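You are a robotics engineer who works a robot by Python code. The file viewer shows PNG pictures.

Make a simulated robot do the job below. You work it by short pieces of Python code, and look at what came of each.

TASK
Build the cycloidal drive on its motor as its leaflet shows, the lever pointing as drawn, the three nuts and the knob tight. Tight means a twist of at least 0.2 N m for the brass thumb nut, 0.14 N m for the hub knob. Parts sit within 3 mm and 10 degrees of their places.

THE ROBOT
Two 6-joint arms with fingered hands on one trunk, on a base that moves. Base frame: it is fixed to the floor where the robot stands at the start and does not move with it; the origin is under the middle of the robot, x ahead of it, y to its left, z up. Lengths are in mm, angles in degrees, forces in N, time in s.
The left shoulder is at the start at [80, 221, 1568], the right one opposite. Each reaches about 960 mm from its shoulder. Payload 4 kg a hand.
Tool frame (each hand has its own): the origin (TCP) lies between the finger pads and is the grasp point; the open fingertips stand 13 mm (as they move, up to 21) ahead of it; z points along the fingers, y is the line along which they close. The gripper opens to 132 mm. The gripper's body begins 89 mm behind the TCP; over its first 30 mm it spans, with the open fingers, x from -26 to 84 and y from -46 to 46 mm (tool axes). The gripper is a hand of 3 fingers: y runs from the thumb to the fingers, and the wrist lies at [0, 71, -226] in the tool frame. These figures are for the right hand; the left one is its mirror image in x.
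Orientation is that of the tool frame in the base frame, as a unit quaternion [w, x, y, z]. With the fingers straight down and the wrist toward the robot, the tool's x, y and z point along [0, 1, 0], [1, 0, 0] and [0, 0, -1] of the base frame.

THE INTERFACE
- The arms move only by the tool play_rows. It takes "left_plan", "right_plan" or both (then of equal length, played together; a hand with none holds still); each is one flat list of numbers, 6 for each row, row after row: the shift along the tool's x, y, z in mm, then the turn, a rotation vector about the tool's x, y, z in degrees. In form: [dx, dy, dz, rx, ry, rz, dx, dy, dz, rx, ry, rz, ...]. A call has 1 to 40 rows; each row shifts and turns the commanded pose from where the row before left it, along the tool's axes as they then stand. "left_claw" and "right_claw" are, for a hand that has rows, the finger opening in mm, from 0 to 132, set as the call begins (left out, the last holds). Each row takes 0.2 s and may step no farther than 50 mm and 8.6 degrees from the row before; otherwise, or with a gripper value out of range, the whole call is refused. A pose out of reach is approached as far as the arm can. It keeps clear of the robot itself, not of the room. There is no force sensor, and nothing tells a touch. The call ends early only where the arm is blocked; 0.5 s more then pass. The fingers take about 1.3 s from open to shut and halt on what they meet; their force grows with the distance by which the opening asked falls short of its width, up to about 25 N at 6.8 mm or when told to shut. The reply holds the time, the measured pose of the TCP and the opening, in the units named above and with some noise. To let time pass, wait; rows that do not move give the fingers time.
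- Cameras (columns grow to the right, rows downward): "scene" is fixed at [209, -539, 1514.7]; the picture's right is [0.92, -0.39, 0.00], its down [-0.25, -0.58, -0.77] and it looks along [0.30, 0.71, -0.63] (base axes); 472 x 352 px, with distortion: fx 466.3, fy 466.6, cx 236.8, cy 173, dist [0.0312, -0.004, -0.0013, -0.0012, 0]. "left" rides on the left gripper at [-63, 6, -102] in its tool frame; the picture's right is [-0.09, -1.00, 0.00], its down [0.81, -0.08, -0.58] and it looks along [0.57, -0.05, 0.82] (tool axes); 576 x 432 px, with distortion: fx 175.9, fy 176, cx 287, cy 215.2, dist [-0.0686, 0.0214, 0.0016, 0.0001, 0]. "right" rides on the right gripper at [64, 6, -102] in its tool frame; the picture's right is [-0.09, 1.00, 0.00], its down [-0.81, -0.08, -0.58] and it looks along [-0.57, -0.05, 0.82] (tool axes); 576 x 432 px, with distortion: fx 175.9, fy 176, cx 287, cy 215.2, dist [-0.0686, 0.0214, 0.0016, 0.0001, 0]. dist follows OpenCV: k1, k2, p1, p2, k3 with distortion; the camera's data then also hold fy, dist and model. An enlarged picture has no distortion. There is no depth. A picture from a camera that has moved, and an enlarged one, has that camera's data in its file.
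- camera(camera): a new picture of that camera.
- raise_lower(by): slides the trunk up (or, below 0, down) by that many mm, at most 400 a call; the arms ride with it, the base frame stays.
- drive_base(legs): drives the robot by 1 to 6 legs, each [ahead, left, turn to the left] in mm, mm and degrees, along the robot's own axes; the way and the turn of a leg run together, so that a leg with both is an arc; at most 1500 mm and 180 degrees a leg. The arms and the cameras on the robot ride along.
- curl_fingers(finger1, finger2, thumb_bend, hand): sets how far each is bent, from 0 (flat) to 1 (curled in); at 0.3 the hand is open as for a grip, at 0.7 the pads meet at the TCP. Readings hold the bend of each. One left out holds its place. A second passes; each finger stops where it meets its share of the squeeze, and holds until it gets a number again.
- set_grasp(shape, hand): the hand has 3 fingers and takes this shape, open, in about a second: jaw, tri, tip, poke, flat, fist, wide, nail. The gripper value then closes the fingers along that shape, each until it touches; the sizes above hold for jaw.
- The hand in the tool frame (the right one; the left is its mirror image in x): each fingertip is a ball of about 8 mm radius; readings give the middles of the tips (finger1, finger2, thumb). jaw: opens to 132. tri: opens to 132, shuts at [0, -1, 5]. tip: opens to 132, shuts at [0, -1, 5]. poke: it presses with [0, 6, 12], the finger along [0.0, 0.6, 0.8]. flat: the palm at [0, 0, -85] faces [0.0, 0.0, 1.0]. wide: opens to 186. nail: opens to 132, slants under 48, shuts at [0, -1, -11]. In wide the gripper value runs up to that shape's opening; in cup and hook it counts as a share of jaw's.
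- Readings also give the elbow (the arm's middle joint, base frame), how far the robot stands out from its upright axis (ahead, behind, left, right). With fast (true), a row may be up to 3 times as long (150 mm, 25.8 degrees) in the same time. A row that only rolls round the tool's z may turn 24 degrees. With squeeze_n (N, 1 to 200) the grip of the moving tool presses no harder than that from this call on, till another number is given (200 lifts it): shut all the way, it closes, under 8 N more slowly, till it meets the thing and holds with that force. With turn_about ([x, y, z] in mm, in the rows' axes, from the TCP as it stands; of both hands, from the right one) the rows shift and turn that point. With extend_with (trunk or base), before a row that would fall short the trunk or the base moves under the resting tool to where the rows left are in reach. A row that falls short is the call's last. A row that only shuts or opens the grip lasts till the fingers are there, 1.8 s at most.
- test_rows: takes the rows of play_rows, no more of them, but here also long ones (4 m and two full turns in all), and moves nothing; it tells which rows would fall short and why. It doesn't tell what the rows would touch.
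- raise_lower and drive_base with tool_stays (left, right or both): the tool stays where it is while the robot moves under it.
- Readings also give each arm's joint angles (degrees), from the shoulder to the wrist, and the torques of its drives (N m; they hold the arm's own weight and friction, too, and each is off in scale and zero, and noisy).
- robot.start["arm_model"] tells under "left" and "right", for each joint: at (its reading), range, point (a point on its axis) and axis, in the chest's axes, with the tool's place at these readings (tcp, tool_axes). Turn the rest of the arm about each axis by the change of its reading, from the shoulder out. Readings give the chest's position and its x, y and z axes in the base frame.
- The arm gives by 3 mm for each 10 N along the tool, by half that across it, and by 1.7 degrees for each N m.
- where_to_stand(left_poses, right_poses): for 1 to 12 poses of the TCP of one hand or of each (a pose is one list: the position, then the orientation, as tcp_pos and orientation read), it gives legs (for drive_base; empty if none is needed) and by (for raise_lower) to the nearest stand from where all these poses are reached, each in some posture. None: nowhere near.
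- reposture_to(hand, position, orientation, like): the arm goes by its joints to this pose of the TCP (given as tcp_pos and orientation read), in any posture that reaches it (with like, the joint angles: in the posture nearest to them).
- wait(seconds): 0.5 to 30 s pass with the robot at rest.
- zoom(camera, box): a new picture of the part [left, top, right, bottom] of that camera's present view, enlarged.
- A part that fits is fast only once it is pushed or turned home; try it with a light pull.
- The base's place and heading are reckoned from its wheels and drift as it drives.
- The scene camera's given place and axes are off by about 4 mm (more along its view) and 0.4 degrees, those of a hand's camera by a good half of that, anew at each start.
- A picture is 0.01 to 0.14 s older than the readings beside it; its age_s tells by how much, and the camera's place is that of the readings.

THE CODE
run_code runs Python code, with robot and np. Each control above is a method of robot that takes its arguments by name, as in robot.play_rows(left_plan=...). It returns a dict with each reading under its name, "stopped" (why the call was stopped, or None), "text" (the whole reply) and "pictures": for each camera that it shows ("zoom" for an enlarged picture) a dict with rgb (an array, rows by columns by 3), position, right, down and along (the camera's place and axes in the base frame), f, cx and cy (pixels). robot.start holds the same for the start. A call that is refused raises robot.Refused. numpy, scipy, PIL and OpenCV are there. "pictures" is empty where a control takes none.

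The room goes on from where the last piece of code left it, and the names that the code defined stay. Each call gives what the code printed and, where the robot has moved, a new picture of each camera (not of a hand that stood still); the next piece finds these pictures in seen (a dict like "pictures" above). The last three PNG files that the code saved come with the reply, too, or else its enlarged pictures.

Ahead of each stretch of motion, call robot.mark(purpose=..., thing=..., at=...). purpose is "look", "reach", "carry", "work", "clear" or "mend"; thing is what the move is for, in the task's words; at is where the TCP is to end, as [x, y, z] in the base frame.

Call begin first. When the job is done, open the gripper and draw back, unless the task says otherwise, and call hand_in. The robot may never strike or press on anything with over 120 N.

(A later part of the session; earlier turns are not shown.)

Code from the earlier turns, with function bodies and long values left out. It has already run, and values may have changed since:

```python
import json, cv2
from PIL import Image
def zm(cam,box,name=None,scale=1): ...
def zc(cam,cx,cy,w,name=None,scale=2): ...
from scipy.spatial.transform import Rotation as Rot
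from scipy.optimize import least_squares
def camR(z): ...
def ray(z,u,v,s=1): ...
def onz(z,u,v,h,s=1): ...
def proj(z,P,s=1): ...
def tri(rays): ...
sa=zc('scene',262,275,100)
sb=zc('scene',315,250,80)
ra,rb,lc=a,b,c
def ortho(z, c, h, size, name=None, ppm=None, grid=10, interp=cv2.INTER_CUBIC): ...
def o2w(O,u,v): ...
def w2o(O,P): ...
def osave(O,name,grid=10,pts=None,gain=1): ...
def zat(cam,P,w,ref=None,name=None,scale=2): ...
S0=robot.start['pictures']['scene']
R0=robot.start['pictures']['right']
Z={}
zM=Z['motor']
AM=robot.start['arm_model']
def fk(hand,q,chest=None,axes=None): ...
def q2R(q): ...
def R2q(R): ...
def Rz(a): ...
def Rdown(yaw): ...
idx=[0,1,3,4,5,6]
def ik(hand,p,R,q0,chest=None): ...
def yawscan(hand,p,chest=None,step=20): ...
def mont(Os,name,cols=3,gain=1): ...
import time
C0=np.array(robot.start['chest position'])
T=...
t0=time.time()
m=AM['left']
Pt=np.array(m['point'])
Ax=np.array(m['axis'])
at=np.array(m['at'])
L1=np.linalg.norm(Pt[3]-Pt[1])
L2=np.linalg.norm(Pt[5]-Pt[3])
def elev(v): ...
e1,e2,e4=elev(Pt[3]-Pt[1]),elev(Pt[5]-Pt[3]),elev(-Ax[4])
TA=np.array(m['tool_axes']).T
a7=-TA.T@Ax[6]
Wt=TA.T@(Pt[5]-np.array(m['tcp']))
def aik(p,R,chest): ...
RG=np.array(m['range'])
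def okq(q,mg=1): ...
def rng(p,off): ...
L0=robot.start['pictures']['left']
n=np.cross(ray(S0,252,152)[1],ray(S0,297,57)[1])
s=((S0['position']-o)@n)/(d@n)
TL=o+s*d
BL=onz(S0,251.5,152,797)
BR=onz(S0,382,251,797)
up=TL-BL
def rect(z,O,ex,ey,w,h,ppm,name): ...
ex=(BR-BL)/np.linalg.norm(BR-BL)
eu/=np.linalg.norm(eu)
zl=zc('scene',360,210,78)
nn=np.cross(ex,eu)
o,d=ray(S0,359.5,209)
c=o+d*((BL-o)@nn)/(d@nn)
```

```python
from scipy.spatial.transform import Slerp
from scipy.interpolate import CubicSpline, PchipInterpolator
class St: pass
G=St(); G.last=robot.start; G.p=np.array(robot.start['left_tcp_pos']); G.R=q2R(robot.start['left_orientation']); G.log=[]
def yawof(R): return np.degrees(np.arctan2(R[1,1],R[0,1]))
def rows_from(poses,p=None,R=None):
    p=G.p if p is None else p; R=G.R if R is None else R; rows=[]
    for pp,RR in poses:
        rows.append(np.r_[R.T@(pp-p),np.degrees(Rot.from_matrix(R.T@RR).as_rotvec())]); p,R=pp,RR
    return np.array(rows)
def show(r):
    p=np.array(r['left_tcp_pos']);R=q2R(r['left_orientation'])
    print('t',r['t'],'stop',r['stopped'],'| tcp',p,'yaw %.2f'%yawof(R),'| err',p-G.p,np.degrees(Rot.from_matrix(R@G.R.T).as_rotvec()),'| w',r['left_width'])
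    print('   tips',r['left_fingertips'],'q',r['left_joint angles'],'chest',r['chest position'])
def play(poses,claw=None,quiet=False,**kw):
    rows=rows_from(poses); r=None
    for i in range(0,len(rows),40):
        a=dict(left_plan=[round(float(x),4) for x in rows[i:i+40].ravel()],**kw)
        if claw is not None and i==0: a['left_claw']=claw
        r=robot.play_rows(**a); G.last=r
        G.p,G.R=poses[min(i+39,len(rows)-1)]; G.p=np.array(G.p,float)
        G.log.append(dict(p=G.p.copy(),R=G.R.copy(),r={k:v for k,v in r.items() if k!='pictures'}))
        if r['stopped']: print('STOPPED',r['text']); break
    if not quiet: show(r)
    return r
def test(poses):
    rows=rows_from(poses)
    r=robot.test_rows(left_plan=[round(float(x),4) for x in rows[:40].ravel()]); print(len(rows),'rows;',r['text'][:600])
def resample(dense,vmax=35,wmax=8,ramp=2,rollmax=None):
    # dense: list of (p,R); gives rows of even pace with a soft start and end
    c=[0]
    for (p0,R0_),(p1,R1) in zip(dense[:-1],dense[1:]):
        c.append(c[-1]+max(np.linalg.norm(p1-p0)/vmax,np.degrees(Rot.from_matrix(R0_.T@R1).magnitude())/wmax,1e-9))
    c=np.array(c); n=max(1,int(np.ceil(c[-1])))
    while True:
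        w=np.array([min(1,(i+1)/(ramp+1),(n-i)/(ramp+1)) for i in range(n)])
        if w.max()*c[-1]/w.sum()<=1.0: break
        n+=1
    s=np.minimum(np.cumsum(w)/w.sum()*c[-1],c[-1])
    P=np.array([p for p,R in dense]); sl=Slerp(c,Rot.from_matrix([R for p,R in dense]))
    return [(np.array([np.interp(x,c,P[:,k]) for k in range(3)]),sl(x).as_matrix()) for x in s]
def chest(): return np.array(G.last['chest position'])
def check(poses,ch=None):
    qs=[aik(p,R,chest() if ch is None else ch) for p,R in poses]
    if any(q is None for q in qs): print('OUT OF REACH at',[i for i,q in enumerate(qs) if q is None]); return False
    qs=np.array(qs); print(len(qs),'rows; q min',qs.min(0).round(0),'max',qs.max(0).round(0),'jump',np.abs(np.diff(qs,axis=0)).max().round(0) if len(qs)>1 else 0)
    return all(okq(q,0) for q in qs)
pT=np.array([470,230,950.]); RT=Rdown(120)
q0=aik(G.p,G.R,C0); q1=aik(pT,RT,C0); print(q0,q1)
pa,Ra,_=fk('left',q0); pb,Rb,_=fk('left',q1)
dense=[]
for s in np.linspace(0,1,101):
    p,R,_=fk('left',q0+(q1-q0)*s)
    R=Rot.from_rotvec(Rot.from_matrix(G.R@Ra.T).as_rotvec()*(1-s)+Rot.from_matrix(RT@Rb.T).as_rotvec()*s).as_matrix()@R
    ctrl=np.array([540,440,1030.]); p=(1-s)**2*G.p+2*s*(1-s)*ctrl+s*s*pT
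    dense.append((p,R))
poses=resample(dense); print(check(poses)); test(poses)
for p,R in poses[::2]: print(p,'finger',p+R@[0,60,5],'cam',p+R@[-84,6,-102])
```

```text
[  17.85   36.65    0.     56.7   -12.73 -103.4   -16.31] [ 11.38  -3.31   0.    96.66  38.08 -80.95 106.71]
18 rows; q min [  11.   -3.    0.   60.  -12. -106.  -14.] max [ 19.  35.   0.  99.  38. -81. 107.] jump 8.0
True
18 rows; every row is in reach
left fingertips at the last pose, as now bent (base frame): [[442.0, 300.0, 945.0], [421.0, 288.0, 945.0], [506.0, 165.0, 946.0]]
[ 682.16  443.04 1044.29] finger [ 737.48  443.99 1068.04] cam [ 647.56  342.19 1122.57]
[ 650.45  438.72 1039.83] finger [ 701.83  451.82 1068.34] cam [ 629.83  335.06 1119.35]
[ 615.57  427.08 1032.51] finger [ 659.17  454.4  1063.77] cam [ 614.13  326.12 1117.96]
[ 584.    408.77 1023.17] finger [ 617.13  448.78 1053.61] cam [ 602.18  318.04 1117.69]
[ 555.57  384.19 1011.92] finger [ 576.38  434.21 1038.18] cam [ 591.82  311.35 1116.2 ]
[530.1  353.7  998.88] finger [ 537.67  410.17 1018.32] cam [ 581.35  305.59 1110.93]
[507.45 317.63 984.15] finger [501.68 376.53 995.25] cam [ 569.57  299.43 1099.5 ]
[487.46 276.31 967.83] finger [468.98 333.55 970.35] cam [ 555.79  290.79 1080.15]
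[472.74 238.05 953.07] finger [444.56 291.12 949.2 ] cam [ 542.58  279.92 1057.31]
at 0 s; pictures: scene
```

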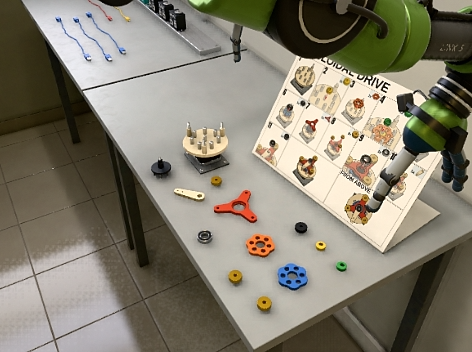

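```python
robot.mark(purpose='reach',thing='yellow cam',at=[470,230,950])
r=play(poses,claw=56)
print(r['text'])
print({k:v for k,v in r['pictures']['left'].items() if k!='rgb'})
```

```text
t 4.2 stop None | tcp [470.1 228.2 948.8] yaw 119.80 | err [ 0.1 -1.8 -1.2] [-0.11 -0.03 -0.2 ] | w 55.5
   tips [[-11.5, 35.8, 4.7], [12.0, 35.6, 4.6], [-0.4, -36.0, 4.9]] q [11.3, -3.6, 0.0, 97.2, 38.4, -80.9, 106.5] chest [4.0, -0.3, 1567.9]
t: 4.2
left_tcp_pos: [470.1, 228.2, 948.8]
left_orientation: [0.0, -0.257, 0.966, -0.001]
left_width: 55.5
left_shape: jaw
left_bend: [0.53, 0.53, 0.53]
left_fingertips: [[-11.5, 35.8, 4.7], [12.0, 35.6, 4.6], [-0.4, -36.0, 4.9]]
left_joint angles: [11.3, -3.6, 0.0, 97.2, 38.4, -80.9, 106.5]
left_joint torques: [-0.02, 4.18, -1.15, 6.82, 0.34, 0.13, -0.27]
left_elbow: [93.4, 220.6, 1191.1]
right_tcp_pos: [664.6, -153.5, 1043.3]
right_orientation: [-0.001, 0.708, 0.707, -0.002]
right_width: 131.9
right_shape: jaw
right_bend: [0.3, 0.3, 0.3]
right_fingertips: [[12.2, 73.8, 5.6], [-12.6, 73.9, 5.6], [-0.1, -75.2, 4.2]]
right_joint angles: [-5.9, 57.3, 0.0, 17.4, 4.1, -114.5, 6.3]
right_joint torques: [0.37, 23.73, 0.4, 5.31, 0.07, -0.73, 0.2]
right_elbow: [412.0, -188.3, 1398.2]
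left joints allow a turn about the tool's z of: [60.0, -50.0]
trunk travel left (down, up): [-821.0, 19.0]
robot x, y, heading: [2.8, -0.5, 0.1]
stands out: [794.0, 290.0, 355.0, 299.0]
chest position: [4.0, -0.3, 1567.9]
chest axes: [[1.0, 0.0, -0.0029], [0.0, 1.0, -0.0003], [0.0029, 0.0003, 1.0]]
Traceback (most recent call last):
  File "code18", line 5, in <module>
    print({k:v for k,v in r['pictures']['left'].items() if k!='rgb'})
                          ~~~~~~~~~~~~~^^^^^^^^
KeyError: 'left'
at 4 s; pictures: scene, left
```

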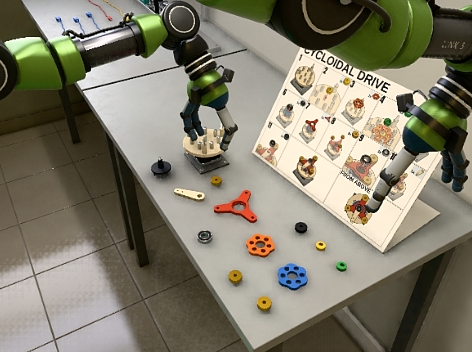

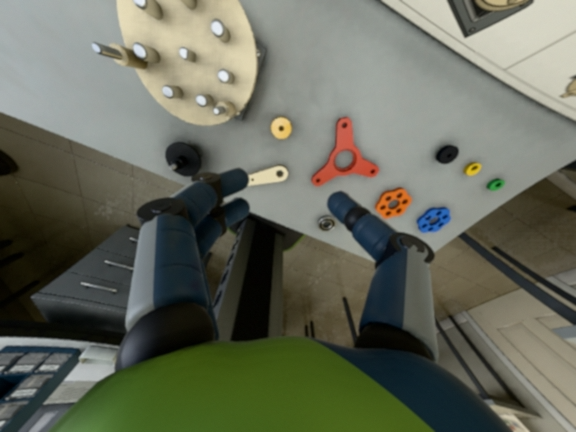

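```python
L1v=seen['left']; print({k:v for k,v in L1v.items() if k!='rgb'})
Z['L1motor']=zc('left',180,75,200,'a.png')
Z['L1hub']=zc('left',190,160,96,'b.png')
Z['Sfing']=zc('scene',210,122,90,'c.png')
Z['L1spider']=zc('left',345,155,110); Z['L1nut']=zc('left',275,150,96); Z['L1discs']=zc('left',415,205,110); Z['L1cams']=zc('left',470,170,96); Z['L1bear']=zc('left',326,222,96)
p=np.array(G.last['left_tcp_pos']);R=q2R(G.last['left_orientation'])
print(R.T@(L1v['position']-p), R.T@camR(L1v))
```

```text
{'position': array([ 521.8,  268. , 1050.8]), 'right': array([ 0.58, -0.82,  0.01]), 'down': array([-0.67, -0.47,  0.58]), 'along': array([-0.47, -0.33, -0.82]), 'f': 175.9, 'cx': 287.0, 'cy': 215.2, 'fy': 176.0, 'dist': array([-0.07,  0.02,  0.  ,  0.  ,  0.  ]), 'model': 'radial', 'age_s': 0.046}
[ -64.59    8.65 -102.05] [[-0.09  0.81  0.57]
 [-1.   -0.07 -0.06]
 [-0.   -0.58  0.82]]
at 4 s; pictures: a.png, b.png, c.png
```

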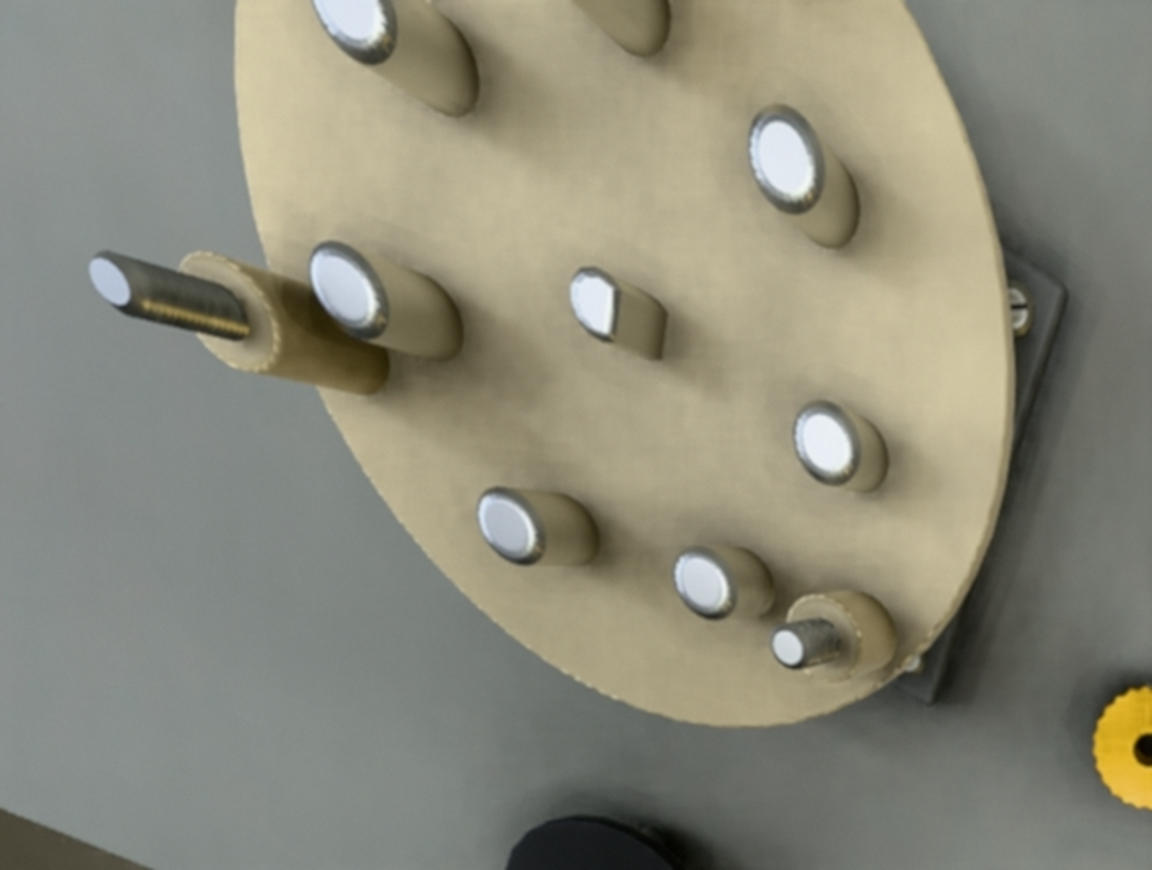

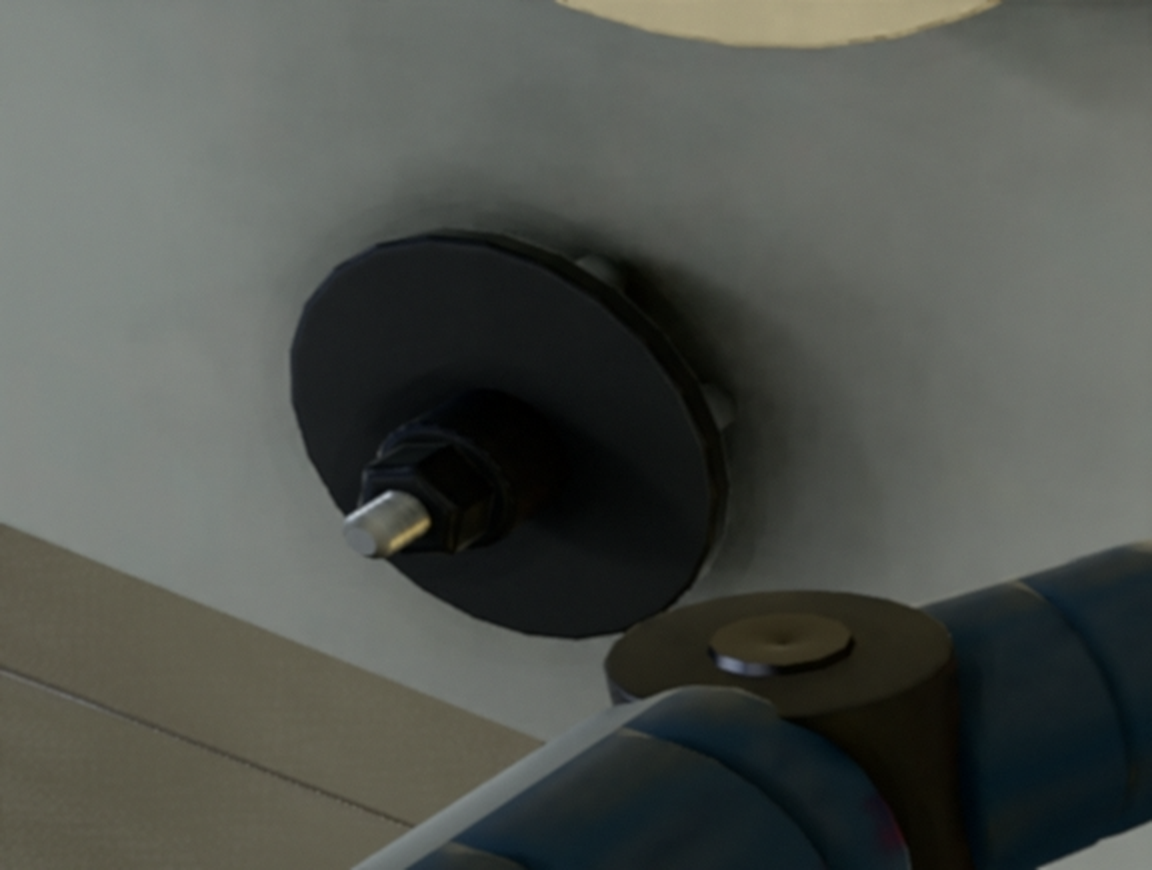

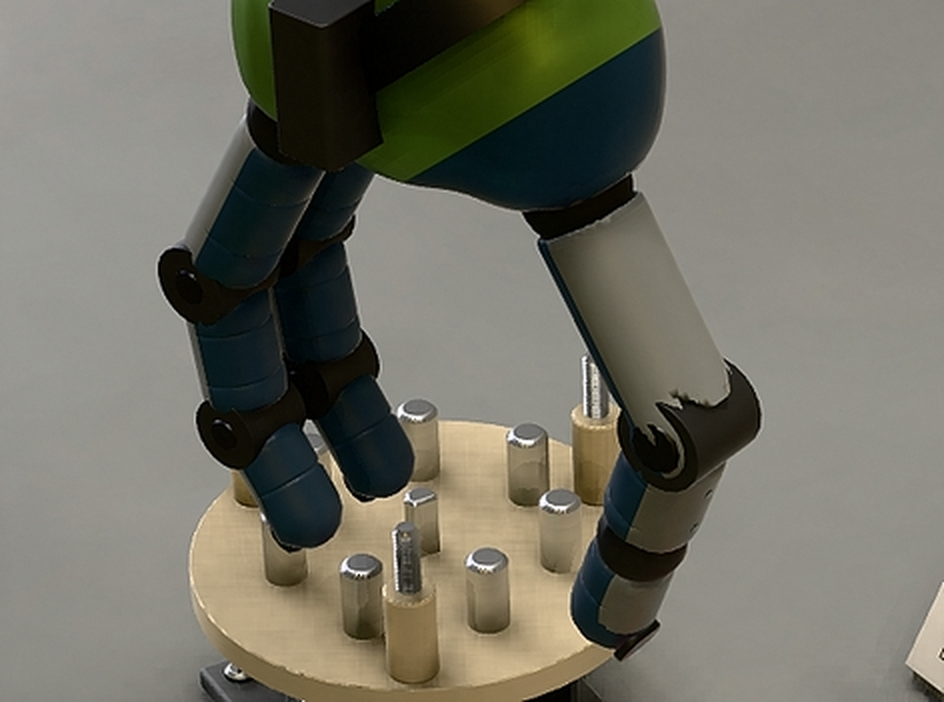

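```python
CAMT=np.array([-63,6,-102.]); CAMR=camR(dict(right=[-0.09,-1,0],down=[0.81,-0.08,-0.58],along=[0.57,-0.05,0.82]))
CAMR=q2R(robot.start['left_orientation']).T@camR(L0)
print(CAMR.round(4), (q2R(G.last['left_orientation']).T@camR(L1v)).round(4))
def toolview(z,x0,name,yr=(-90,90),zr=(-90,30),ppm=6):
    zt=dict(z);zt['position']=CAMT;zt['right'],zt['down'],zt['along']=CAMR.T
    im=rect(zt,np.array([x0,yr[1],zr[0]]),np.array([0,-1,0]),np.array([0,0,1]),yr[1]-yr[0],zr[1]-zr[0],ppm,None).copy()
    for y in range(yr[0],yr[1]+1,10):
        cv2.line(im,((yr[1]-y)*ppm,0),((yr[1]-y)*ppm,im.shape[0]),(255,0,255),1); cv2.putText(im,str(y),((yr[1]-y)*ppm+2,12),0,.4,(255,255,0),1)
    for zz in range(zr[0],zr[1]+1,10):
        cv2.line(im,(0,(zz-zr[0])*ppm),(im.shape[1],(zz-zr[0])*ppm),(255,0,255),1); cv2.putText(im,str(zz),(2,(zz-zr[0])*ppm-2),0,.4,(255,255,0),1)
    Image.fromarray(np.clip(im*1.6,0,255).astype(np.uint8)).save(name)
zf=zm('left',[100,120,480,405])
toolview(zf,-22,'a.png'); toolview(zf,-12,'b.png'); toolview(zf,0,'c.png')
```

```text
[[-0.09  0.82  0.57]
 [-1.   -0.07 -0.05]
 [-0.   -0.57  0.82]] [[-0.09  0.81  0.57]
 [-1.   -0.07 -0.06]
 [-0.   -0.58  0.82]]
at 4 s; pictures: a.png, b.png, c.png
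```

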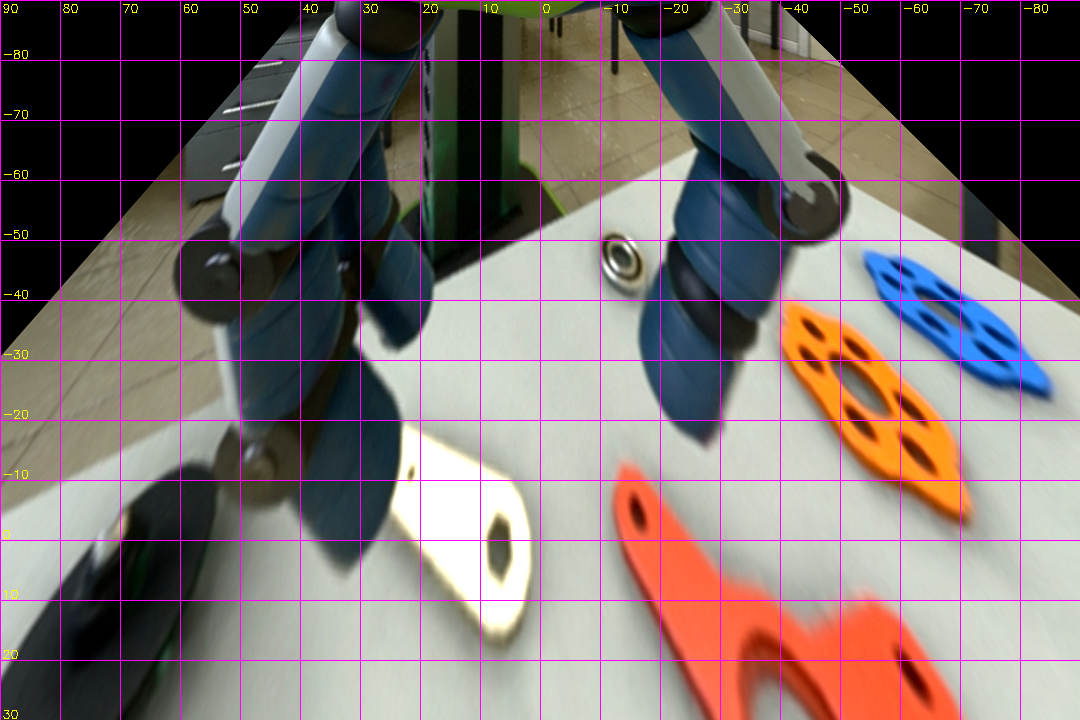

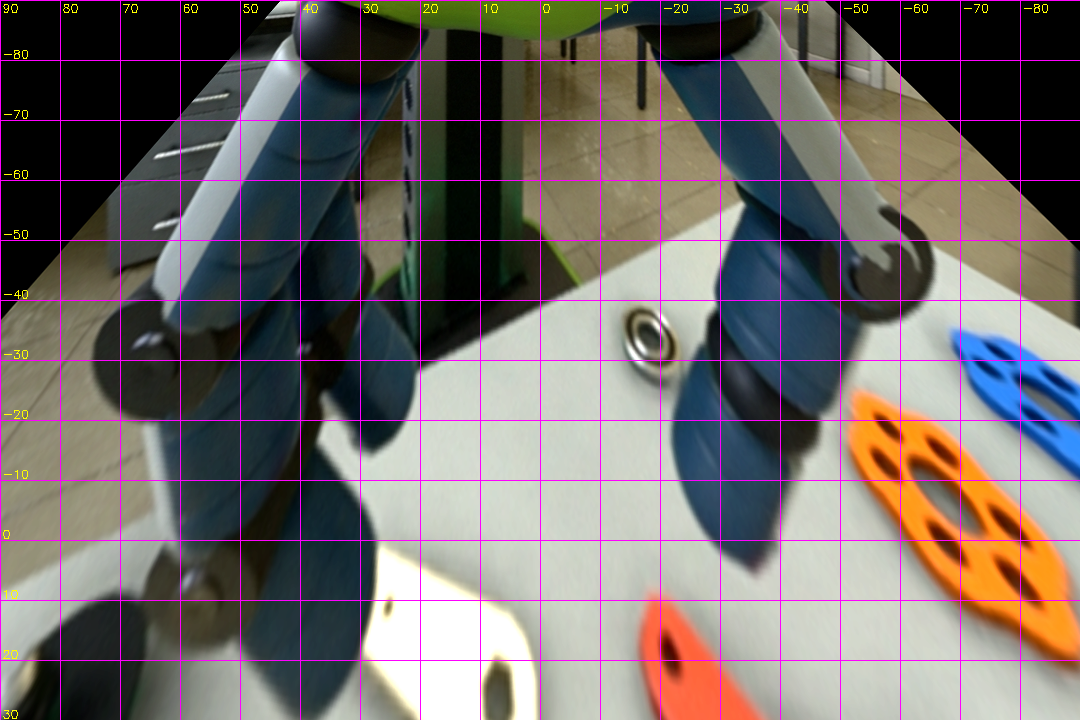

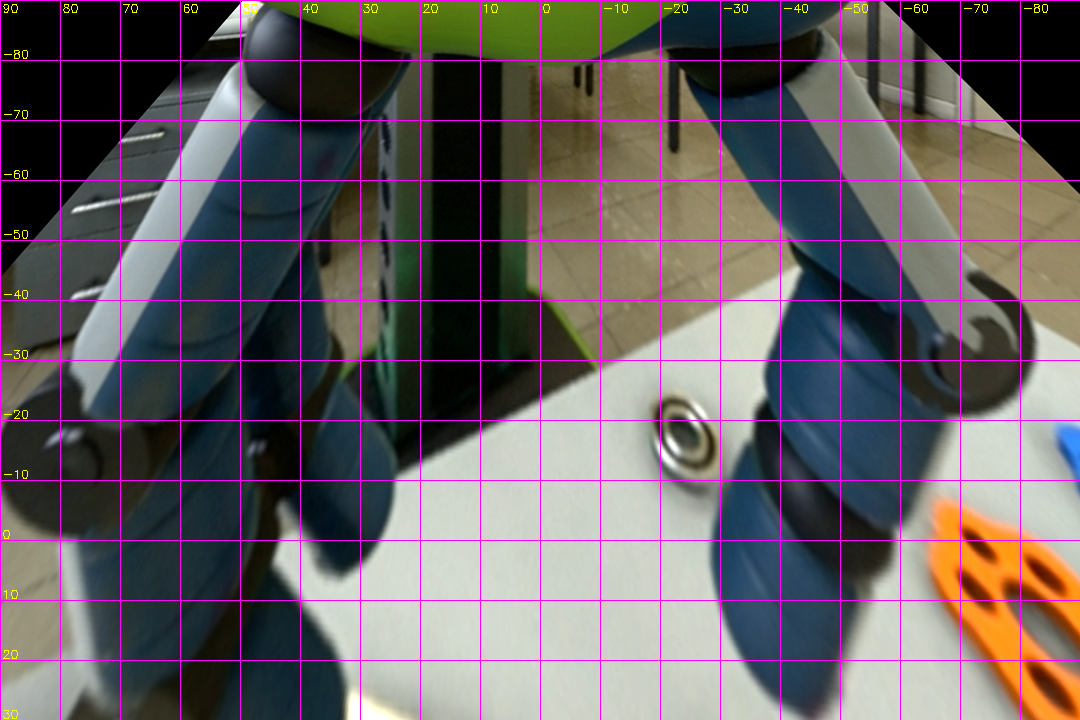

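```python
print([onz(R0,*uv,0) for uv in [(347,110),(349,200),(352,260)]])
wall=min(onz(R0,347,110,0)[0],onz(R0,349,200,0)[0])
assert wall>900
robot.mark(purpose='reach',thing='yellow cam',at=[540,100,920])
r=robot.drive_base(legs=[[70,-130,0]]); print(r['text'])
if not r['stopped']:
    r=robot.raise_lower(by=-30); print(r['text'])
G.last=r
```

```text
[array([1002.38, -190.43,    0.  ]), array([1071.21, -795.13,    0.  ]), array([ 1176.81, -1485.73,     0.  ])]
t: 6.4
left_tcp_pos: [539.3, 99.4, 948.1]
left_orientation: [0.0, -0.256, 0.967, -0.001]
left_width: 55.5
left_shape: jaw
left_bend: [0.53, 0.53, 0.53]
left_fingertips: [[-11.5, 35.8, 4.7], [12.0, 35.6, 4.6], [-0.4, -36.0, 4.9]]
left_joint angles: [11.3, -3.6, 0.0, 97.2, 38.2, -80.9, 106.5]
left_joint torques: [0.55, 5.33, 0.44, 6.59, 0.45, 0.32, -0.4]
left_elbow: [164.2, 94.8, 1192.6]
right_tcp_pos: [735.7, -284.1, 1042.5]
right_orientation: [-0.001, 0.708, 0.707, -0.002]
right_width: 131.9
right_shape: jaw
right_bend: [0.3, 0.3, 0.3]
right_fingertips: [[12.2, 73.8, 5.6], [-12.6, 73.9, 5.6], [-0.1, -75.2, 4.2]]
right_joint angles: [-5.9, 57.2, 0.0, 17.7, 4.1, -114.7, 6.2]
right_joint torques: [0.2, 23.98, 0.46, 5.04, 0.04, -0.57, 0.19]
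right_elbow: [485.3, -319.8, 1397.7]
trunk travel left (down, up): [-821.0, 19.0]
robot x, y, heading: [70.1, -130.1, -0.1]
stands out: [793.0, 290.0, 355.0, 298.0]
chest position: [73.9, -130.3, 1568.3]
chest axes: [[1.0, -0.0009, -0.0025], [0.0009, 1.0, -0.0009], [0.0025, 0.0009, 1.0]]
t: 7.5
left_tcp_pos: [540.9, 97.3, 919.5]
left_orientation: [0.0, -0.256, 0.967, -0.001]
left_width: 55.5
left_shape: jaw
left_bend: [0.53, 0.53, 0.53]
left_fingertips: [[-11.5, 35.8, 4.7], [12.0, 35.6, 4.6], [-0.4, -36.0, 4.9]]
left_joint angles: [11.4, -3.6, 0.0, 97.1, 38.3, -80.9, 106.4]
left_joint torques: [-0.17, 4.51, -0.47, 6.68, 0.44, 0.4, -0.22]
left_elbow: [163.4, 93.7, 1160.4]
right_tcp_pos: [735.9, -284.3, 1012.9]
right_orientation: [-0.002, 0.708, 0.707, -0.002]
right_width: 131.9
right_shape: jaw
right_bend: [0.3, 0.3, 0.3]
right_fingertips: [[12.2, 73.8, 5.6], [-12.6, 73.9, 5.6], [-0.1, -75.2, 4.2]]
right_joint angles: [-5.9, 57.3, 0.0, 17.4, 4.1, -114.5, 6.3]
right_joint torques: [0.14, 23.13, 0.3, 5.27, 0.02, -0.58, 0.13]
right_elbow: [486.4, -317.4, 1366.3]
trunk travel left (down, up): [-791.0, 49.0]
robot x, y, heading: [70.1, -129.9, -0.1]
stands out: [793.0, 290.0, 355.0, 299.0]
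chest position: [74.6, -131.1, 1539.4]
chest axes: [[1.0, -0.0009, -0.0028], [0.0009, 1.0, -0.0002], [0.0028, 0.0002, 1.0]]
at 8 s; pictures: scene, right, left
```

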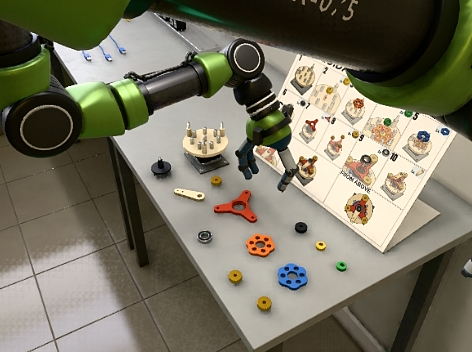

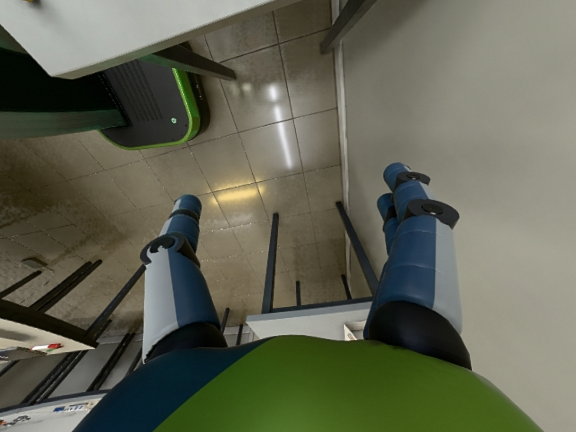

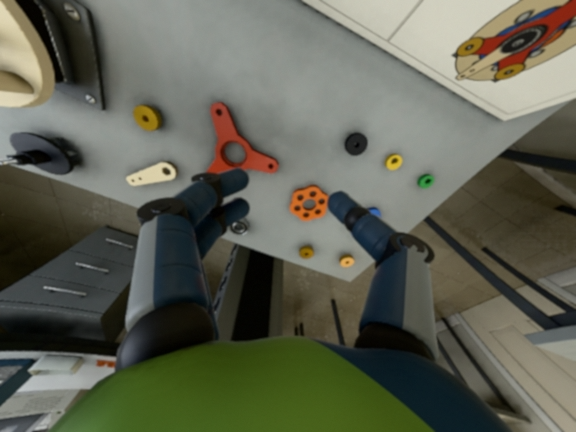

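```python
G.p=G.p+np.array([70,-130,-30.])
L2v=seen['left']; print(L2v['position'],L1v['position'],L2v['position']-L1v['position'])
for i in range(3):
    r=robot.camera(camera='left'); print(r.keys(), r['pictures']['left']['position'])
Z['L2cams']=zc('left',390,160,110);Z['L2spider']=zc('left',240,140,110);Z['L2orange']=zc('left',310,203,96);Z['L2lever']=zc('left',150,148,120);Z['L2hub']=zc('left',50,150,96);Z['L2nuts']=zc('left',326,255,96)
a=zc('scene',412,138,78,'a.png');b=zc('scene',400,175,78,'b.png');c=zc('left',390,160,110,'c.png')
```

```text
[ 592.1  135.9 1019.4] [ 521.8  268.  1050.8] [  70.3 -132.1  -31.4]
dict_keys(['stopped', 'text', 'taken', 'pictures']) [ 592.1  135.9 1019.4]
dict_keys(['stopped', 'text', 'taken', 'pictures']) [ 592.1  135.9 1019.4]
dict_keys(['stopped', 'text', 'taken', 'pictures']) [ 592.1  135.9 1019.4]
at 8 s; pictures: a.png, b.png, c.png
```

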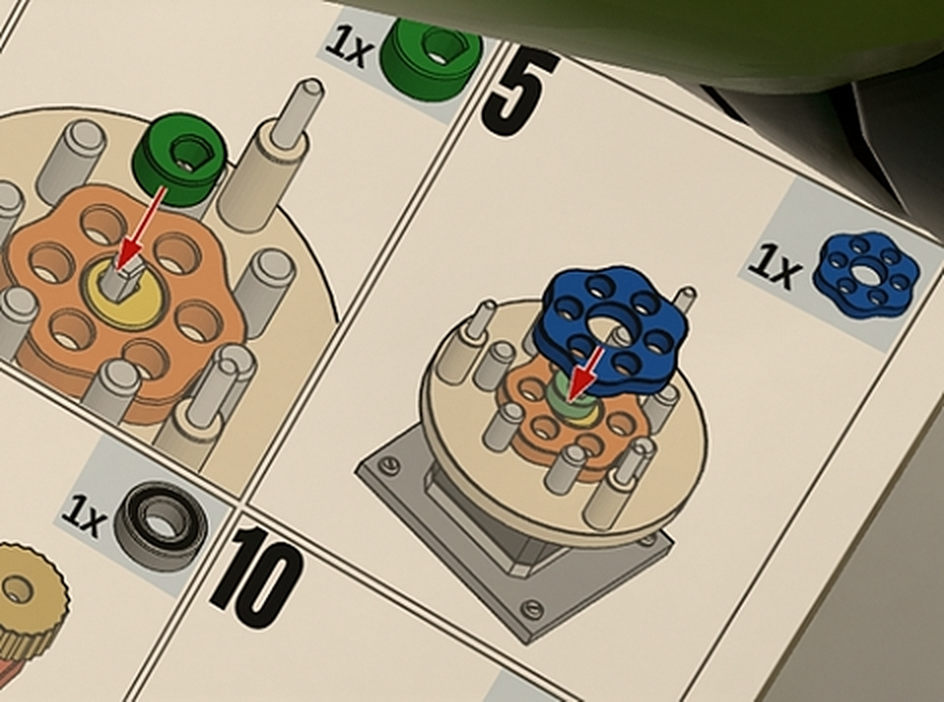

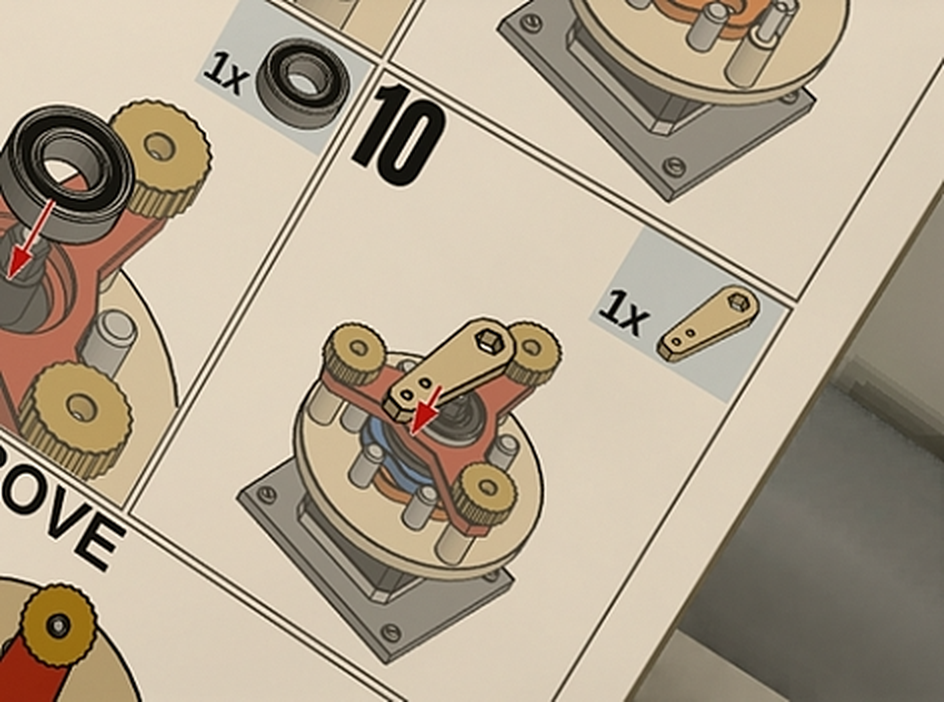

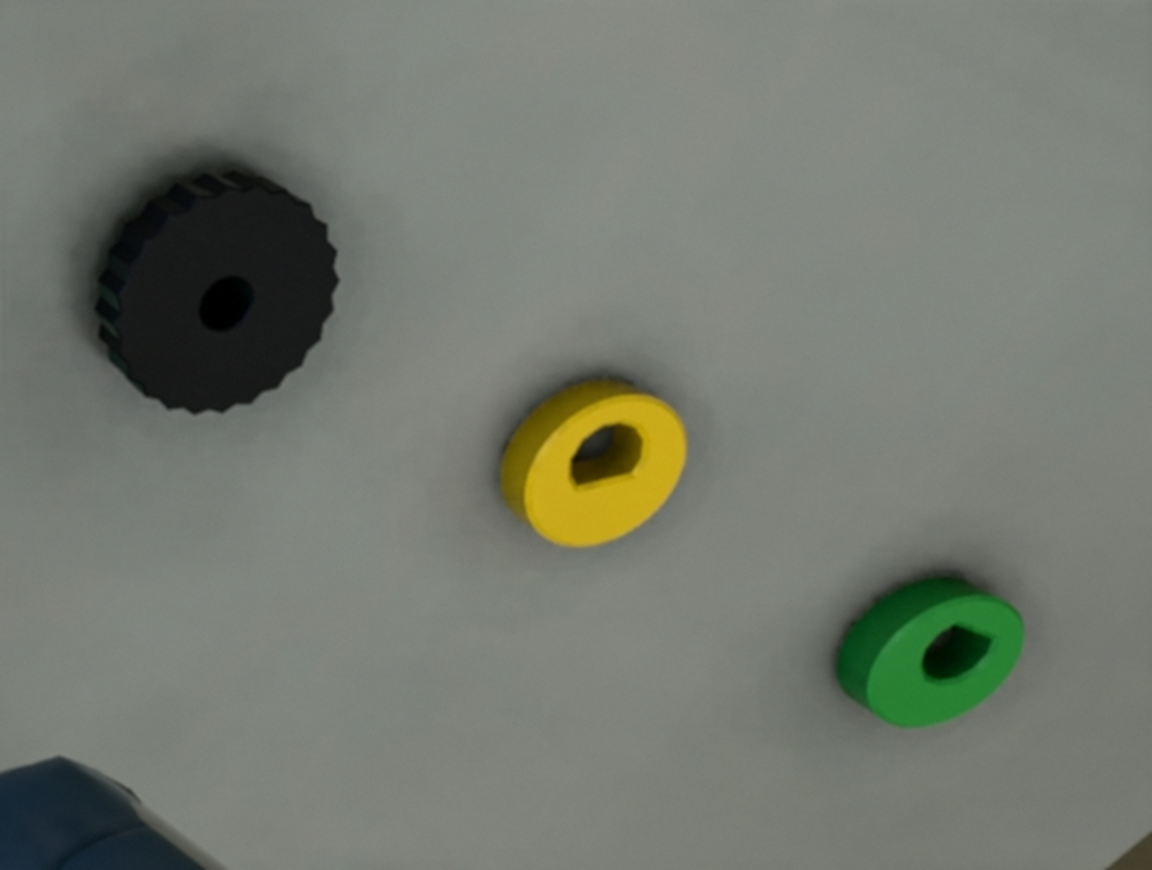

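```python
from scipy import ndimage as ndi
def samp(z,P,sm=0.7):
    key='_f%g'%sm
    if key not in z: z[key]=cv2.GaussianBlur(z['rgb'].astype(np.float32),(0,0),sm)
    sh=P.shape[:-1]; uv=proj(z,P.reshape(-1,3)); H,W=z['rgb'].shape[:2]
    ok=((uv[:,0]>1)&(uv[:,0]<W-2)&(uv[:,1]>1)&(uv[:,1]<H-2)).reshape(sh)
    v=np.stack([ndi.map_coordinates(z[key][...,k],[uv[:,1],uv[:,0]],order=1,mode='nearest') for k in range(3)],-1).reshape(sh+(3,))
    return v,ok
def circfit(z,c,r,search=0,dr=0.6,arc=None,n=72,fixr=False):
    c=np.array(c,float); a=np.radians(np.linspace(0,360,n,endpoint=False) if arc is None else np.concatenate([np.arange(s,e,360/n) for s,e in arc]))
    U=np.c_[np.cos(a),np.sin(a),0*a]
    if search:
        g=np.arange(-search,search+.01,0.3); D=np.array([[x,y,0] for x in g for y in g])
        v1,ok=samp(z,c+D[:,None]+U[None]*(r+.4)); v0,_=samp(z,c+D[:,None]+U[None]*(r-.4))
        sc=np.sqrt(np.linalg.norm(v1-v0,axis=-1)*ok).mean(1); c=c+D[sc.argmax()]
    for it in range(3):
        t=np.arange(-dr,dr+.001,0.04)
        v,ok=samp(z,c+U[:,None]*(r+t)[None,:,None])
        g=np.linalg.norm(np.gradient(ndi.gaussian_filter1d(v,1.5,axis=1),axis=1),axis=-1); k=g.argmax(1)
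        good=(k>0)&(k<len(t)-1)&ok.all(1)&(g.max(1)>0.15*np.median(g.max(1)))
        if good.sum()<0.35*len(a): return None
        E=(c+U*(r+t[k])[:,None])[good,:2]
        s=least_squares(lambda x:np.linalg.norm(E-x[:2],axis=1)-(r if fixr else x[2]),[c[0],c[1],r],loss='cauchy',f_scale=0.08)
        c[:2]=s.x[:2]; r=r if fixr else s.x[2]
    return c,r,float(np.median(np.abs(s.fun))),good.mean()
def withpose(z,pose):
    z2=dict(z); z2['position']=pose[0]; z2['right'],z2['down'],z2['along']=pose[1].T; return z2
def U2(a): return np.array([np.cos(np.radians(a)),np.sin(np.radians(a)),0])
MC=np.array([498.6,350.6,0])
LM={}
for k in range(7): LM['pin%d'%k]=(MC+33*U2(-82.6+k*360/7)+[0,0,868.5],3.5)
for k in range(3): LM['stud%d'%k]=(MC+47*U2(7.4+k*120)+[0,0,890],2.1)
for k in range(6):
    LM['bl%d'%k]=(np.array([524,-60.8,802])+18*U2(39.5+60*k),5.0); LM['or%d'%k]=(np.array([500.9,33.5,802])+18*U2(23.5+60*k),5.0)
LM['blc']=(np.array([524,-60.8,802]),10.3);LM['orc']=(np.array([500.9,33.5,802]),10.3)
LM['sp0']=(np.array([537.6,188.4,802]),3.5);LM['sp1']=(np.array([517.7,109.6,802]),3.5);LM['sp2']=(np.array([459.1,166.4,802]),3.5);LM['spc']=(np.array([504.8,154.8,802]),16.5)
LM['yel']=(np.array([612.8,-16,802]),9.6);LM['grn']=(np.array([623.2,-76.7,802]),9.6)
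LM['nut1']=(np.array([422,-23,808]),3.6);LM['nut2']=(np.array([446.5,-98.5,808]),3.6);LM['nut3']=(np.array([487.8,251.5,808]),3.5);LM['knob']=(np.array([598.7,41.2,808]),3.1)
LM['lv1']=(np.array([403.9,248.2,802]),2.1);LM['lv2']=(np.array([395,256.2,802]),2.1)
LM['bear']=(np.array([404.6,99.4,803]),10.0)
VZ=dict(S=[zM,Z['blue'],Z['orange'],Z['spider'],sb,sa,Z['nut3'],Z['lever'],Z['bearing']],R0=[ra,rb],
        L1=[Z[k] for k in('L1motor','L1spider','L1nut','L1discs','L1cams','L1bear')],L2=[Z[k] for k in('L2cams','L2spider','L2orange','L2lever','L2nuts')])
POSE0={v:(np.array(zs[0]['position'],float),camR(zs[0])) for v,zs in VZ.items()}; POSE=dict(POSE0)
def inside(z,P,r):
    uv=proj(z,np.array([P+U2(a)*(r+1) for a in range(0,360,45)]));H,W=z['rgb'].shape[:2]
    return (uv>2).all() and (uv[:,0]<W-2).all() and (uv[:,1]<H-2).all()
def detect(v,search,names=None):
    out={}
    for n,(P,r) in LM.items():
        if names and n not in names: continue
        zs=[withpose(z,POSE[v]) for z in VZ[v]]; zs=[z for z in zs if inside(z,P,r)]
        if not zs: continue
        z=max(zs,key=lambda z:z['f']); f=circfit(z,P,r,search)
        if f is None: continue
        Q=(f[0]-z['position'])@camR(z); out[n]=dict(xy=Q[:2]/Q[2],d=f[0]-P,r=f[1],res=f[2],good=f[3],dist=Q[2])
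    return out
OBS={}
for v in VZ:
    OBS[v]=detect(v,1.5 if v=='S' else 6)
    print(v)
    for n,o in OBS[v].items(): print('  ',n,o['d'][:2],'r %.2f res %.2f good %.2f'%(o['r'],o['res'],o['good']))
```

```text
S
   pin0 [0.47 0.54] r 3.52 res 0.09 good 1.00
   pin1 [0.6  0.18] r 3.66 res 0.20 good 1.00
   pin2 [0.37 0.23] r 3.46 res 0.10 good 1.00
   pin3 [0.35 0.15] r 3.47 res 0.14 good 1.00
   pin4 [0.41 0.1 ] r 3.47 res 0.12 good 1.00
   pin5 [-0.64  0.42] r 3.57 res 0.11 good 0.94
   pin6 [0.6  0.29] r 3.61 res 0.14 good 1.00
   stud0 [0.08 0.38] r 1.96 res 0.11 good 1.00
   stud1 [-0.28  0.2 ] r 2.01 res 0.12 good 1.00
   stud2 [0.36 0.77] r 2.00 res 0.14 good 1.00
   bl0 [ 0.11 -0.51] r 4.86 res 0.04 good 1.00
   or0 [-0.09 -0.12] r 4.86 res 0.04 good 1.00
   bl1 [ 0.05 -0.42] r 4.88 res 0.04 good 1.00
   or1 [-0.12 -0.08] r 4.83 res 0.05 good 1.00
   bl2 [-0.09 -0.4 ] r 4.90 res 0.04 good 1.00
   or2 [-0.19 -0.02] r 4.86 res 0.04 good 1.00
   bl3 [-0.2  -0.45] r 4.89 res 0.04 good 1.00
   or3 [-0.21  0.02] r 4.86 res 0.04 good 1.00
   bl4 [-0.16 -0.57] r 4.89 res 0.04 good 1.00
   or4 [-0.14 -0.08] r 4.84 res 0.04 good 1.00
   bl5 [-0.06 -0.64] r 4.89 res 0.05 good 1.00
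   or5 [-0.07 -0.13] r 4.84 res 0.04 good 1.00
   blc [-0.07 -0.53] r 10.05 res 0.04 good 1.00
   orc [-0.13 -0.07] r 10.03 res 0.04 good 1.00
   sp0 [-0.08 -0.31] r 3.24 res 0.05 good 1.00
   sp1 [-0.04 -0.16] r 3.26 res 0.04 good 1.00
   sp2 [-0.03 -0.13] r 3.28 res 0.04 good 1.00
   spc [-0.09 -0.19] r 16.30 res 0.04 good 1.00
   yel [-0.17  0.02] r 9.70 res 0.07 good 1.00
   grn [ 0.04 -0.06] r 9.66 res 0.05 good 1.00
   nut1 [-0.12 -0.06] r 3.55 res 0.08 good 1.00
   nut2 [ 0.18 -0.02] r 3.55 res 0.08 good 1.00
   nut3 [-0.09  0.01] r 3.35 res 0.07 good 1.00
   knob [-0.19  0.09] r 2.94 res 0.09 good 1.00
   lv1 [-0.11 -0.31] r 1.97 res 0.04 good 1.00
   lv2 [-0.11 -0.17] r 2.00 res 0.04 good 1.00
   bear [-0.26 -0.61] r 9.76 res 0.08 good 1.00
R0
   bl0 [-0.95  1.01] r 5.10 res 0.09 good 1.00
   bl1 [-1.04  1.14] r 5.05 res 0.05 good 1.00
   bl2 [-1.36  1.05] r 4.90 res 0.07 good 1.00
   bl3 [-1.41  0.98] r 5.01 res 0.08 good 1.00
   bl4 [-1.23  0.69] r 5.05 res 0.08 good 1.00
   bl5 [-1.09  0.83] r 5.12 res 0.10 good 1.00
   blc [-1.17  1.07] r 10.32 res 0.08 good 1.00
   yel [-0.71  1.37] r 9.80 res 0.03 good 1.00
   grn [-1.2   1.08] r 9.43 res 0.09 good 1.00
   nut1 [-1.11  1.89] r 3.41 res 0.07 good 1.00
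   nut2 [-1.15  1.43] r 3.59 res 0.06 good 1.00
L1
   pin0 [0.77 0.92] r 3.43 res 0.08 good 1.00
   pin1 [0.89 1.11] r 3.49 res 0.12 good 0.99
   pin4 [0.13 2.65] r 3.50 res 0.14 good 1.00
   pin5 [-0.11  1.64] r 3.88 res 0.07 good 1.00
   pin6 [0.36 0.98] r 3.52 res 0.08 good 0.96
   stud1 [-0.26  2.6 ] r 2.05 res 0.00 good 1.00
   stud2 [0.31 1.12] r 2.05 res 0.04 good 1.00
   bl0 [ 1.23 -4.93] r 4.79 res 0.12 good 1.00
   or0 [ 0.81 -3.32] r 4.80 res 0.04 good 1.00
   bl1 [ 1.03 -4.82] r 4.76 res 0.07 good 1.00
   or1 [ 0.61 -3.18] r 4.80 res 0.05 good 1.00
   bl2 [ 0.8  -5.02] r 4.72 res 0.07 good 1.00
   or2 [ 0.39 -3.28] r 4.79 res 0.07 good 1.00
   bl3 [ 0.72 -5.27] r 4.74 res 0.13 good 1.00
   or3 [ 0.35 -3.57] r 4.74 res 0.07 good 1.00
   bl4 [ 0.95 -5.44] r 4.76 res 0.13 good 1.00
   or4 [ 0.54 -3.74] r 4.76 res 0.04 good 1.00
   bl5 [ 1.16 -5.31] r 4.74 res 0.14 good 1.00
   or5 [ 0.79 -3.6 ] r 4.79 res 0.05 good 1.00
   blc [ 0.97 -5.02] r 10.07 res 0.07 good 1.00
   orc [ 0.54 -3.41] r 10.09 res 0.04 good 1.00
   sp0 [ 0.9  -1.09] r 3.39 res 0.04 good 1.00
   sp1 [ 0.75 -2.42] r 3.26 res 0.05 good 1.00
   sp2 [ 0.05 -1.72] r 3.32 res 0.04 good 1.00
   spc [ 0.64 -1.62] r 16.66 res 0.06 good 1.00
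   yel [ 1.75 -3.47] r 9.84 res 0.04 good 1.00
   grn [ 2.01 -4.1 ] r 9.83 res 0.08 good 1.00
   nut3 [0.78 0.75] r 3.58 res 0.04 good 1.00
   knob [ 1.66 -1.81] r 2.93 res 0.07 good 1.00
   lv1 [-0.88 -1.11] r 1.98 res 0.04 good 1.00
   lv2 [ 6.28 -6.03] r 1.68 res 0.12 good 0.64
   bear [-0.65 -3.36] r 10.01 res 0.14 good 1.00
L2
   or0 [ 0.12 -1.38] r 4.85 res 0.04 good 1.00
   or1 [ 0.02 -1.34] r 4.85 res 0.04 good 1.00
   bl2 [-2.71  5.76] r 5.16 res 0.24 good 0.79
   or2 [-0.07 -1.43] r 4.83 res 0.04 good 1.00
   bl3 [0.19 4.09] r 4.90 res 0.22 good 1.00
   or3 [-0.08 -1.55] r 4.82 res 0.04 good 1.00
   or4 [ 0.05 -1.62] r 4.82 res 0.04 good 1.00
   or5 [ 0.14 -1.5 ] r 4.85 res 0.04 good 1.00
   orc [ 0.06 -1.45] r 10.06 res 0.04 good 1.00
   sp0 [-0.3   0.17] r 3.56 res 0.08 good 1.00
   sp1 [-0.18 -0.76] r 3.42 res 0.05 good 1.00
   sp2 [2.99 3.03] r 3.71 res 0.24 good 0.97
   spc [-0.19 -0.62] r 16.39 res 0.05 good 1.00
   yel [ 0.57 -1.03] r 9.74 res 0.04 good 1.00
   grn [ 0.89 -1.17] r 9.70 res 0.04 good 1.00
   nut1 [ 0.44 -1.85] r 3.43 res 0.08 good 1.00
   nut2 [ 1.04 -2.09] r 3.46 res 0.06 good 1.00
   nut3 [-0.04  1.19] r 3.57 res 0.05 good 1.00
   knob [ 0.73 -0.22] r 3.08 res 0.04 good 1.00
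   lv1 [-1.65 -0.3 ] r 1.90 res 0.04 good 1.00
   lv2 [-1.78 -0.19] r 1.89 res 0.04 good 1.00
at 8 s; pictures: none, as the robot has not moved
```

```python
for v,n in [('L1','lv2'),('L1','pin5'),('L2','bl2'),('L2','bl3'),('L2','sp2'),('S','pin5'),('L1','bear')]: OBS[v].pop(n,None)
# the shaft's top, by eye
for v,z,uv in [('S',zM,(473,219)),('L1',Z['L1motor'],(594,301))]:
    d=ray(z,*uv,2)[1]@camR(z); 
PN=['mx','my','myaw','rp','zp','rs','zs','bx','by','ba','zd','rh','ox','oy','oa','sx','sy','sa','zsp','yx','yy','gx','gy','zc','n1x','n1y','n2x','n2y','n3x','n3y','zn','kx','ky','zk','l1x','l1y','l2x','l2y','zl']
P0=dict(mx=498.6,my=350.6,myaw=7.4,rp=33,zp=868.5,rs=47,zs=890,bx=524,by=-61,ba=39.5,zd=802,rh=18,ox=500.9,oy=33.5,oa=23.5,sx=504.8,sy=154.8,sa=45.7,zsp=802,yx=612.8,yy=-16,gx=623,gy=-76.7,zc=802,n1x=422,n1y=-23,n2x=446.5,n2y=-98.5,n3x=487.8,n3y=251.5,zn=808,kx=598.7,ky=41,zk=808,l1x=404,l1y=248,l2x=395,l2y=256,zl=802)
def lmarks(p):
    L={};A=np.array
    for k in range(7): L['pin%d'%k]=A([p['mx'],p['my'],p['zp']])+p['rp']*U2(p['myaw']-90+k*360/7)
    for k in range(3):
        L['stud%d'%k]=A([p['mx'],p['my'],p['zs']])+p['rs']*U2(p['myaw']+k*120)
        L['sp%d'%k]=A([p['sx'],p['sy'],p['zsp']])+p['rs']*U2(p['sa']-k*120)
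    for k in range(6):
        L['bl%d'%k]=A([p['bx'],p['by'],p['zd']])+p['rh']*U2(p['ba']+60*k);L['or%d'%k]=A([p['ox'],p['oy'],p['zd']])+p['rh']*U2(p['oa']+60*k)
    L['blc']=A([p['bx'],p['by'],p['zd']]);L['orc']=A([p['ox'],p['oy'],p['zd']]);L['spc']=A([p['sx'],p['sy'],p['zsp']])
    L['yel']=A([p['yx'],p['yy'],p['zc']]);L['grn']=A([p['gx'],p['gy'],p['zc']])
    for k in(1,2,3): L['nut%d'%k]=A([p['n%dx'%k],p['n%dy'%k],p['zn']])
    L['knob']=A([p['kx'],p['ky'],p['zk']]);L['lv1']=A([p['l1x'],p['l1y'],p['zl']]);L['lv2']=A([p['l2x'],p['l2y'],p['zl']])
    return L
SIG=dict(S=(4,0.4),R0=(2.5,.3),L1=(2.5,.3),L2=(2.5,.3))
def runBA():
    global PAR
    vs=list(OBS)
    def unpack(x):
        p=dict(zip(PN,x)); c=x[len(PN):].reshape(-1,6)
        return p,{v:(POSE0[v][0]+c[i,:3],Rot.from_rotvec(np.radians(c[i,3:])).as_matrix()@POSE0[v][1]) for i,v in enumerate(vs)},c
    def f(x,verbose=False):
        p,po,c=unpack(x);L=lmarks(p);res=[]
        for i,v in enumerate(vs):
            rr=[]
            for n,o in OBS[v].items():
                if n not in L: continue
                Q=(L[n]-po[v][0])@po[v][1]; e=(Q[:2]/Q[2]-o['xy'])*Q[2]; rr.append(e/0.15)
            if verbose: print(v,'rms mm',np.sqrt(np.mean(np.square(rr)))*.15,'corr',c[i])
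            res+=rr; res.append(c[i,:3]/SIG[v][0]);res.append(c[i,3:]/SIG[v][1])
        res.append([(p['rs']-47)/.3,(p['rh']-18)/.2,(p['rp']-33)/.3])
        return np.concatenate(res)
    s=least_squares(f,np.r_[[P0[k] for k in PN],np.zeros(6*len(vs))],loss='soft_l1',f_scale=1.5)
    f(s.x,True); PAR,po,c=unpack(s.x); POSE.update(po)
    print({k:round(float(v),2) for k,v in PAR.items()})
    for n,P in lmarks(PAR).items(): LM[n]=(P,LM[n][1])
runBA()
```

```text
S rms mm 0.09852168451633435 corr [ 1.53 -1.33 -3.85  0.33 -0.04  0.03]
R0 rms mm 0.08388869539203761 corr [-0.18 -0.37  0.78  0.03 -0.12  0.19]
L1 rms mm 0.12639154456838086 corr [-0.39  0.09 -0.43  0.07 -0.09 -0.13]
L2 rms mm 0.057677751263729524 corr [-0.02  0.81  0.96 -0.05 -0.01 -0.24]
{'mx': 499.7, 'my': 351.01, 'myaw': 7.41, 'rp': 33.07, 'zp': 871.72, 'rs': 46.94, 'zs': 893.12, 'bx': 524.19, 'by': -60.76, 'ba': 39.23, 'zd': 804.72, 'rh': 18.01, 'ox': 501.23, 'oy': 33.83, 'oa': 23.36, 'sx': 505.37, 'sy': 155.11, 'sa': 45.78, 'zsp': 804.86, 'yx': 612.64, 'yy': -15.45, 'gx': 622.97, 'gy': -76.05, 'zc': 804.64, 'n1x': 422.74, 'n1y': -22.57, 'n2x': 447.33, 'n2y': -97.97, 'n3x': 488.91, 'n3y': 252.9, 'zn': 810.36, 'kx': 598.95, 'ky': 42.17, 'zk': 810.2, 'l1x': 404.79, 'l1y': 248.07, 'l2x': 395.91, 'l2y': 256.15, 'zl': 805.23}
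at 8 s; pictures: none, as the robot has not moved
```

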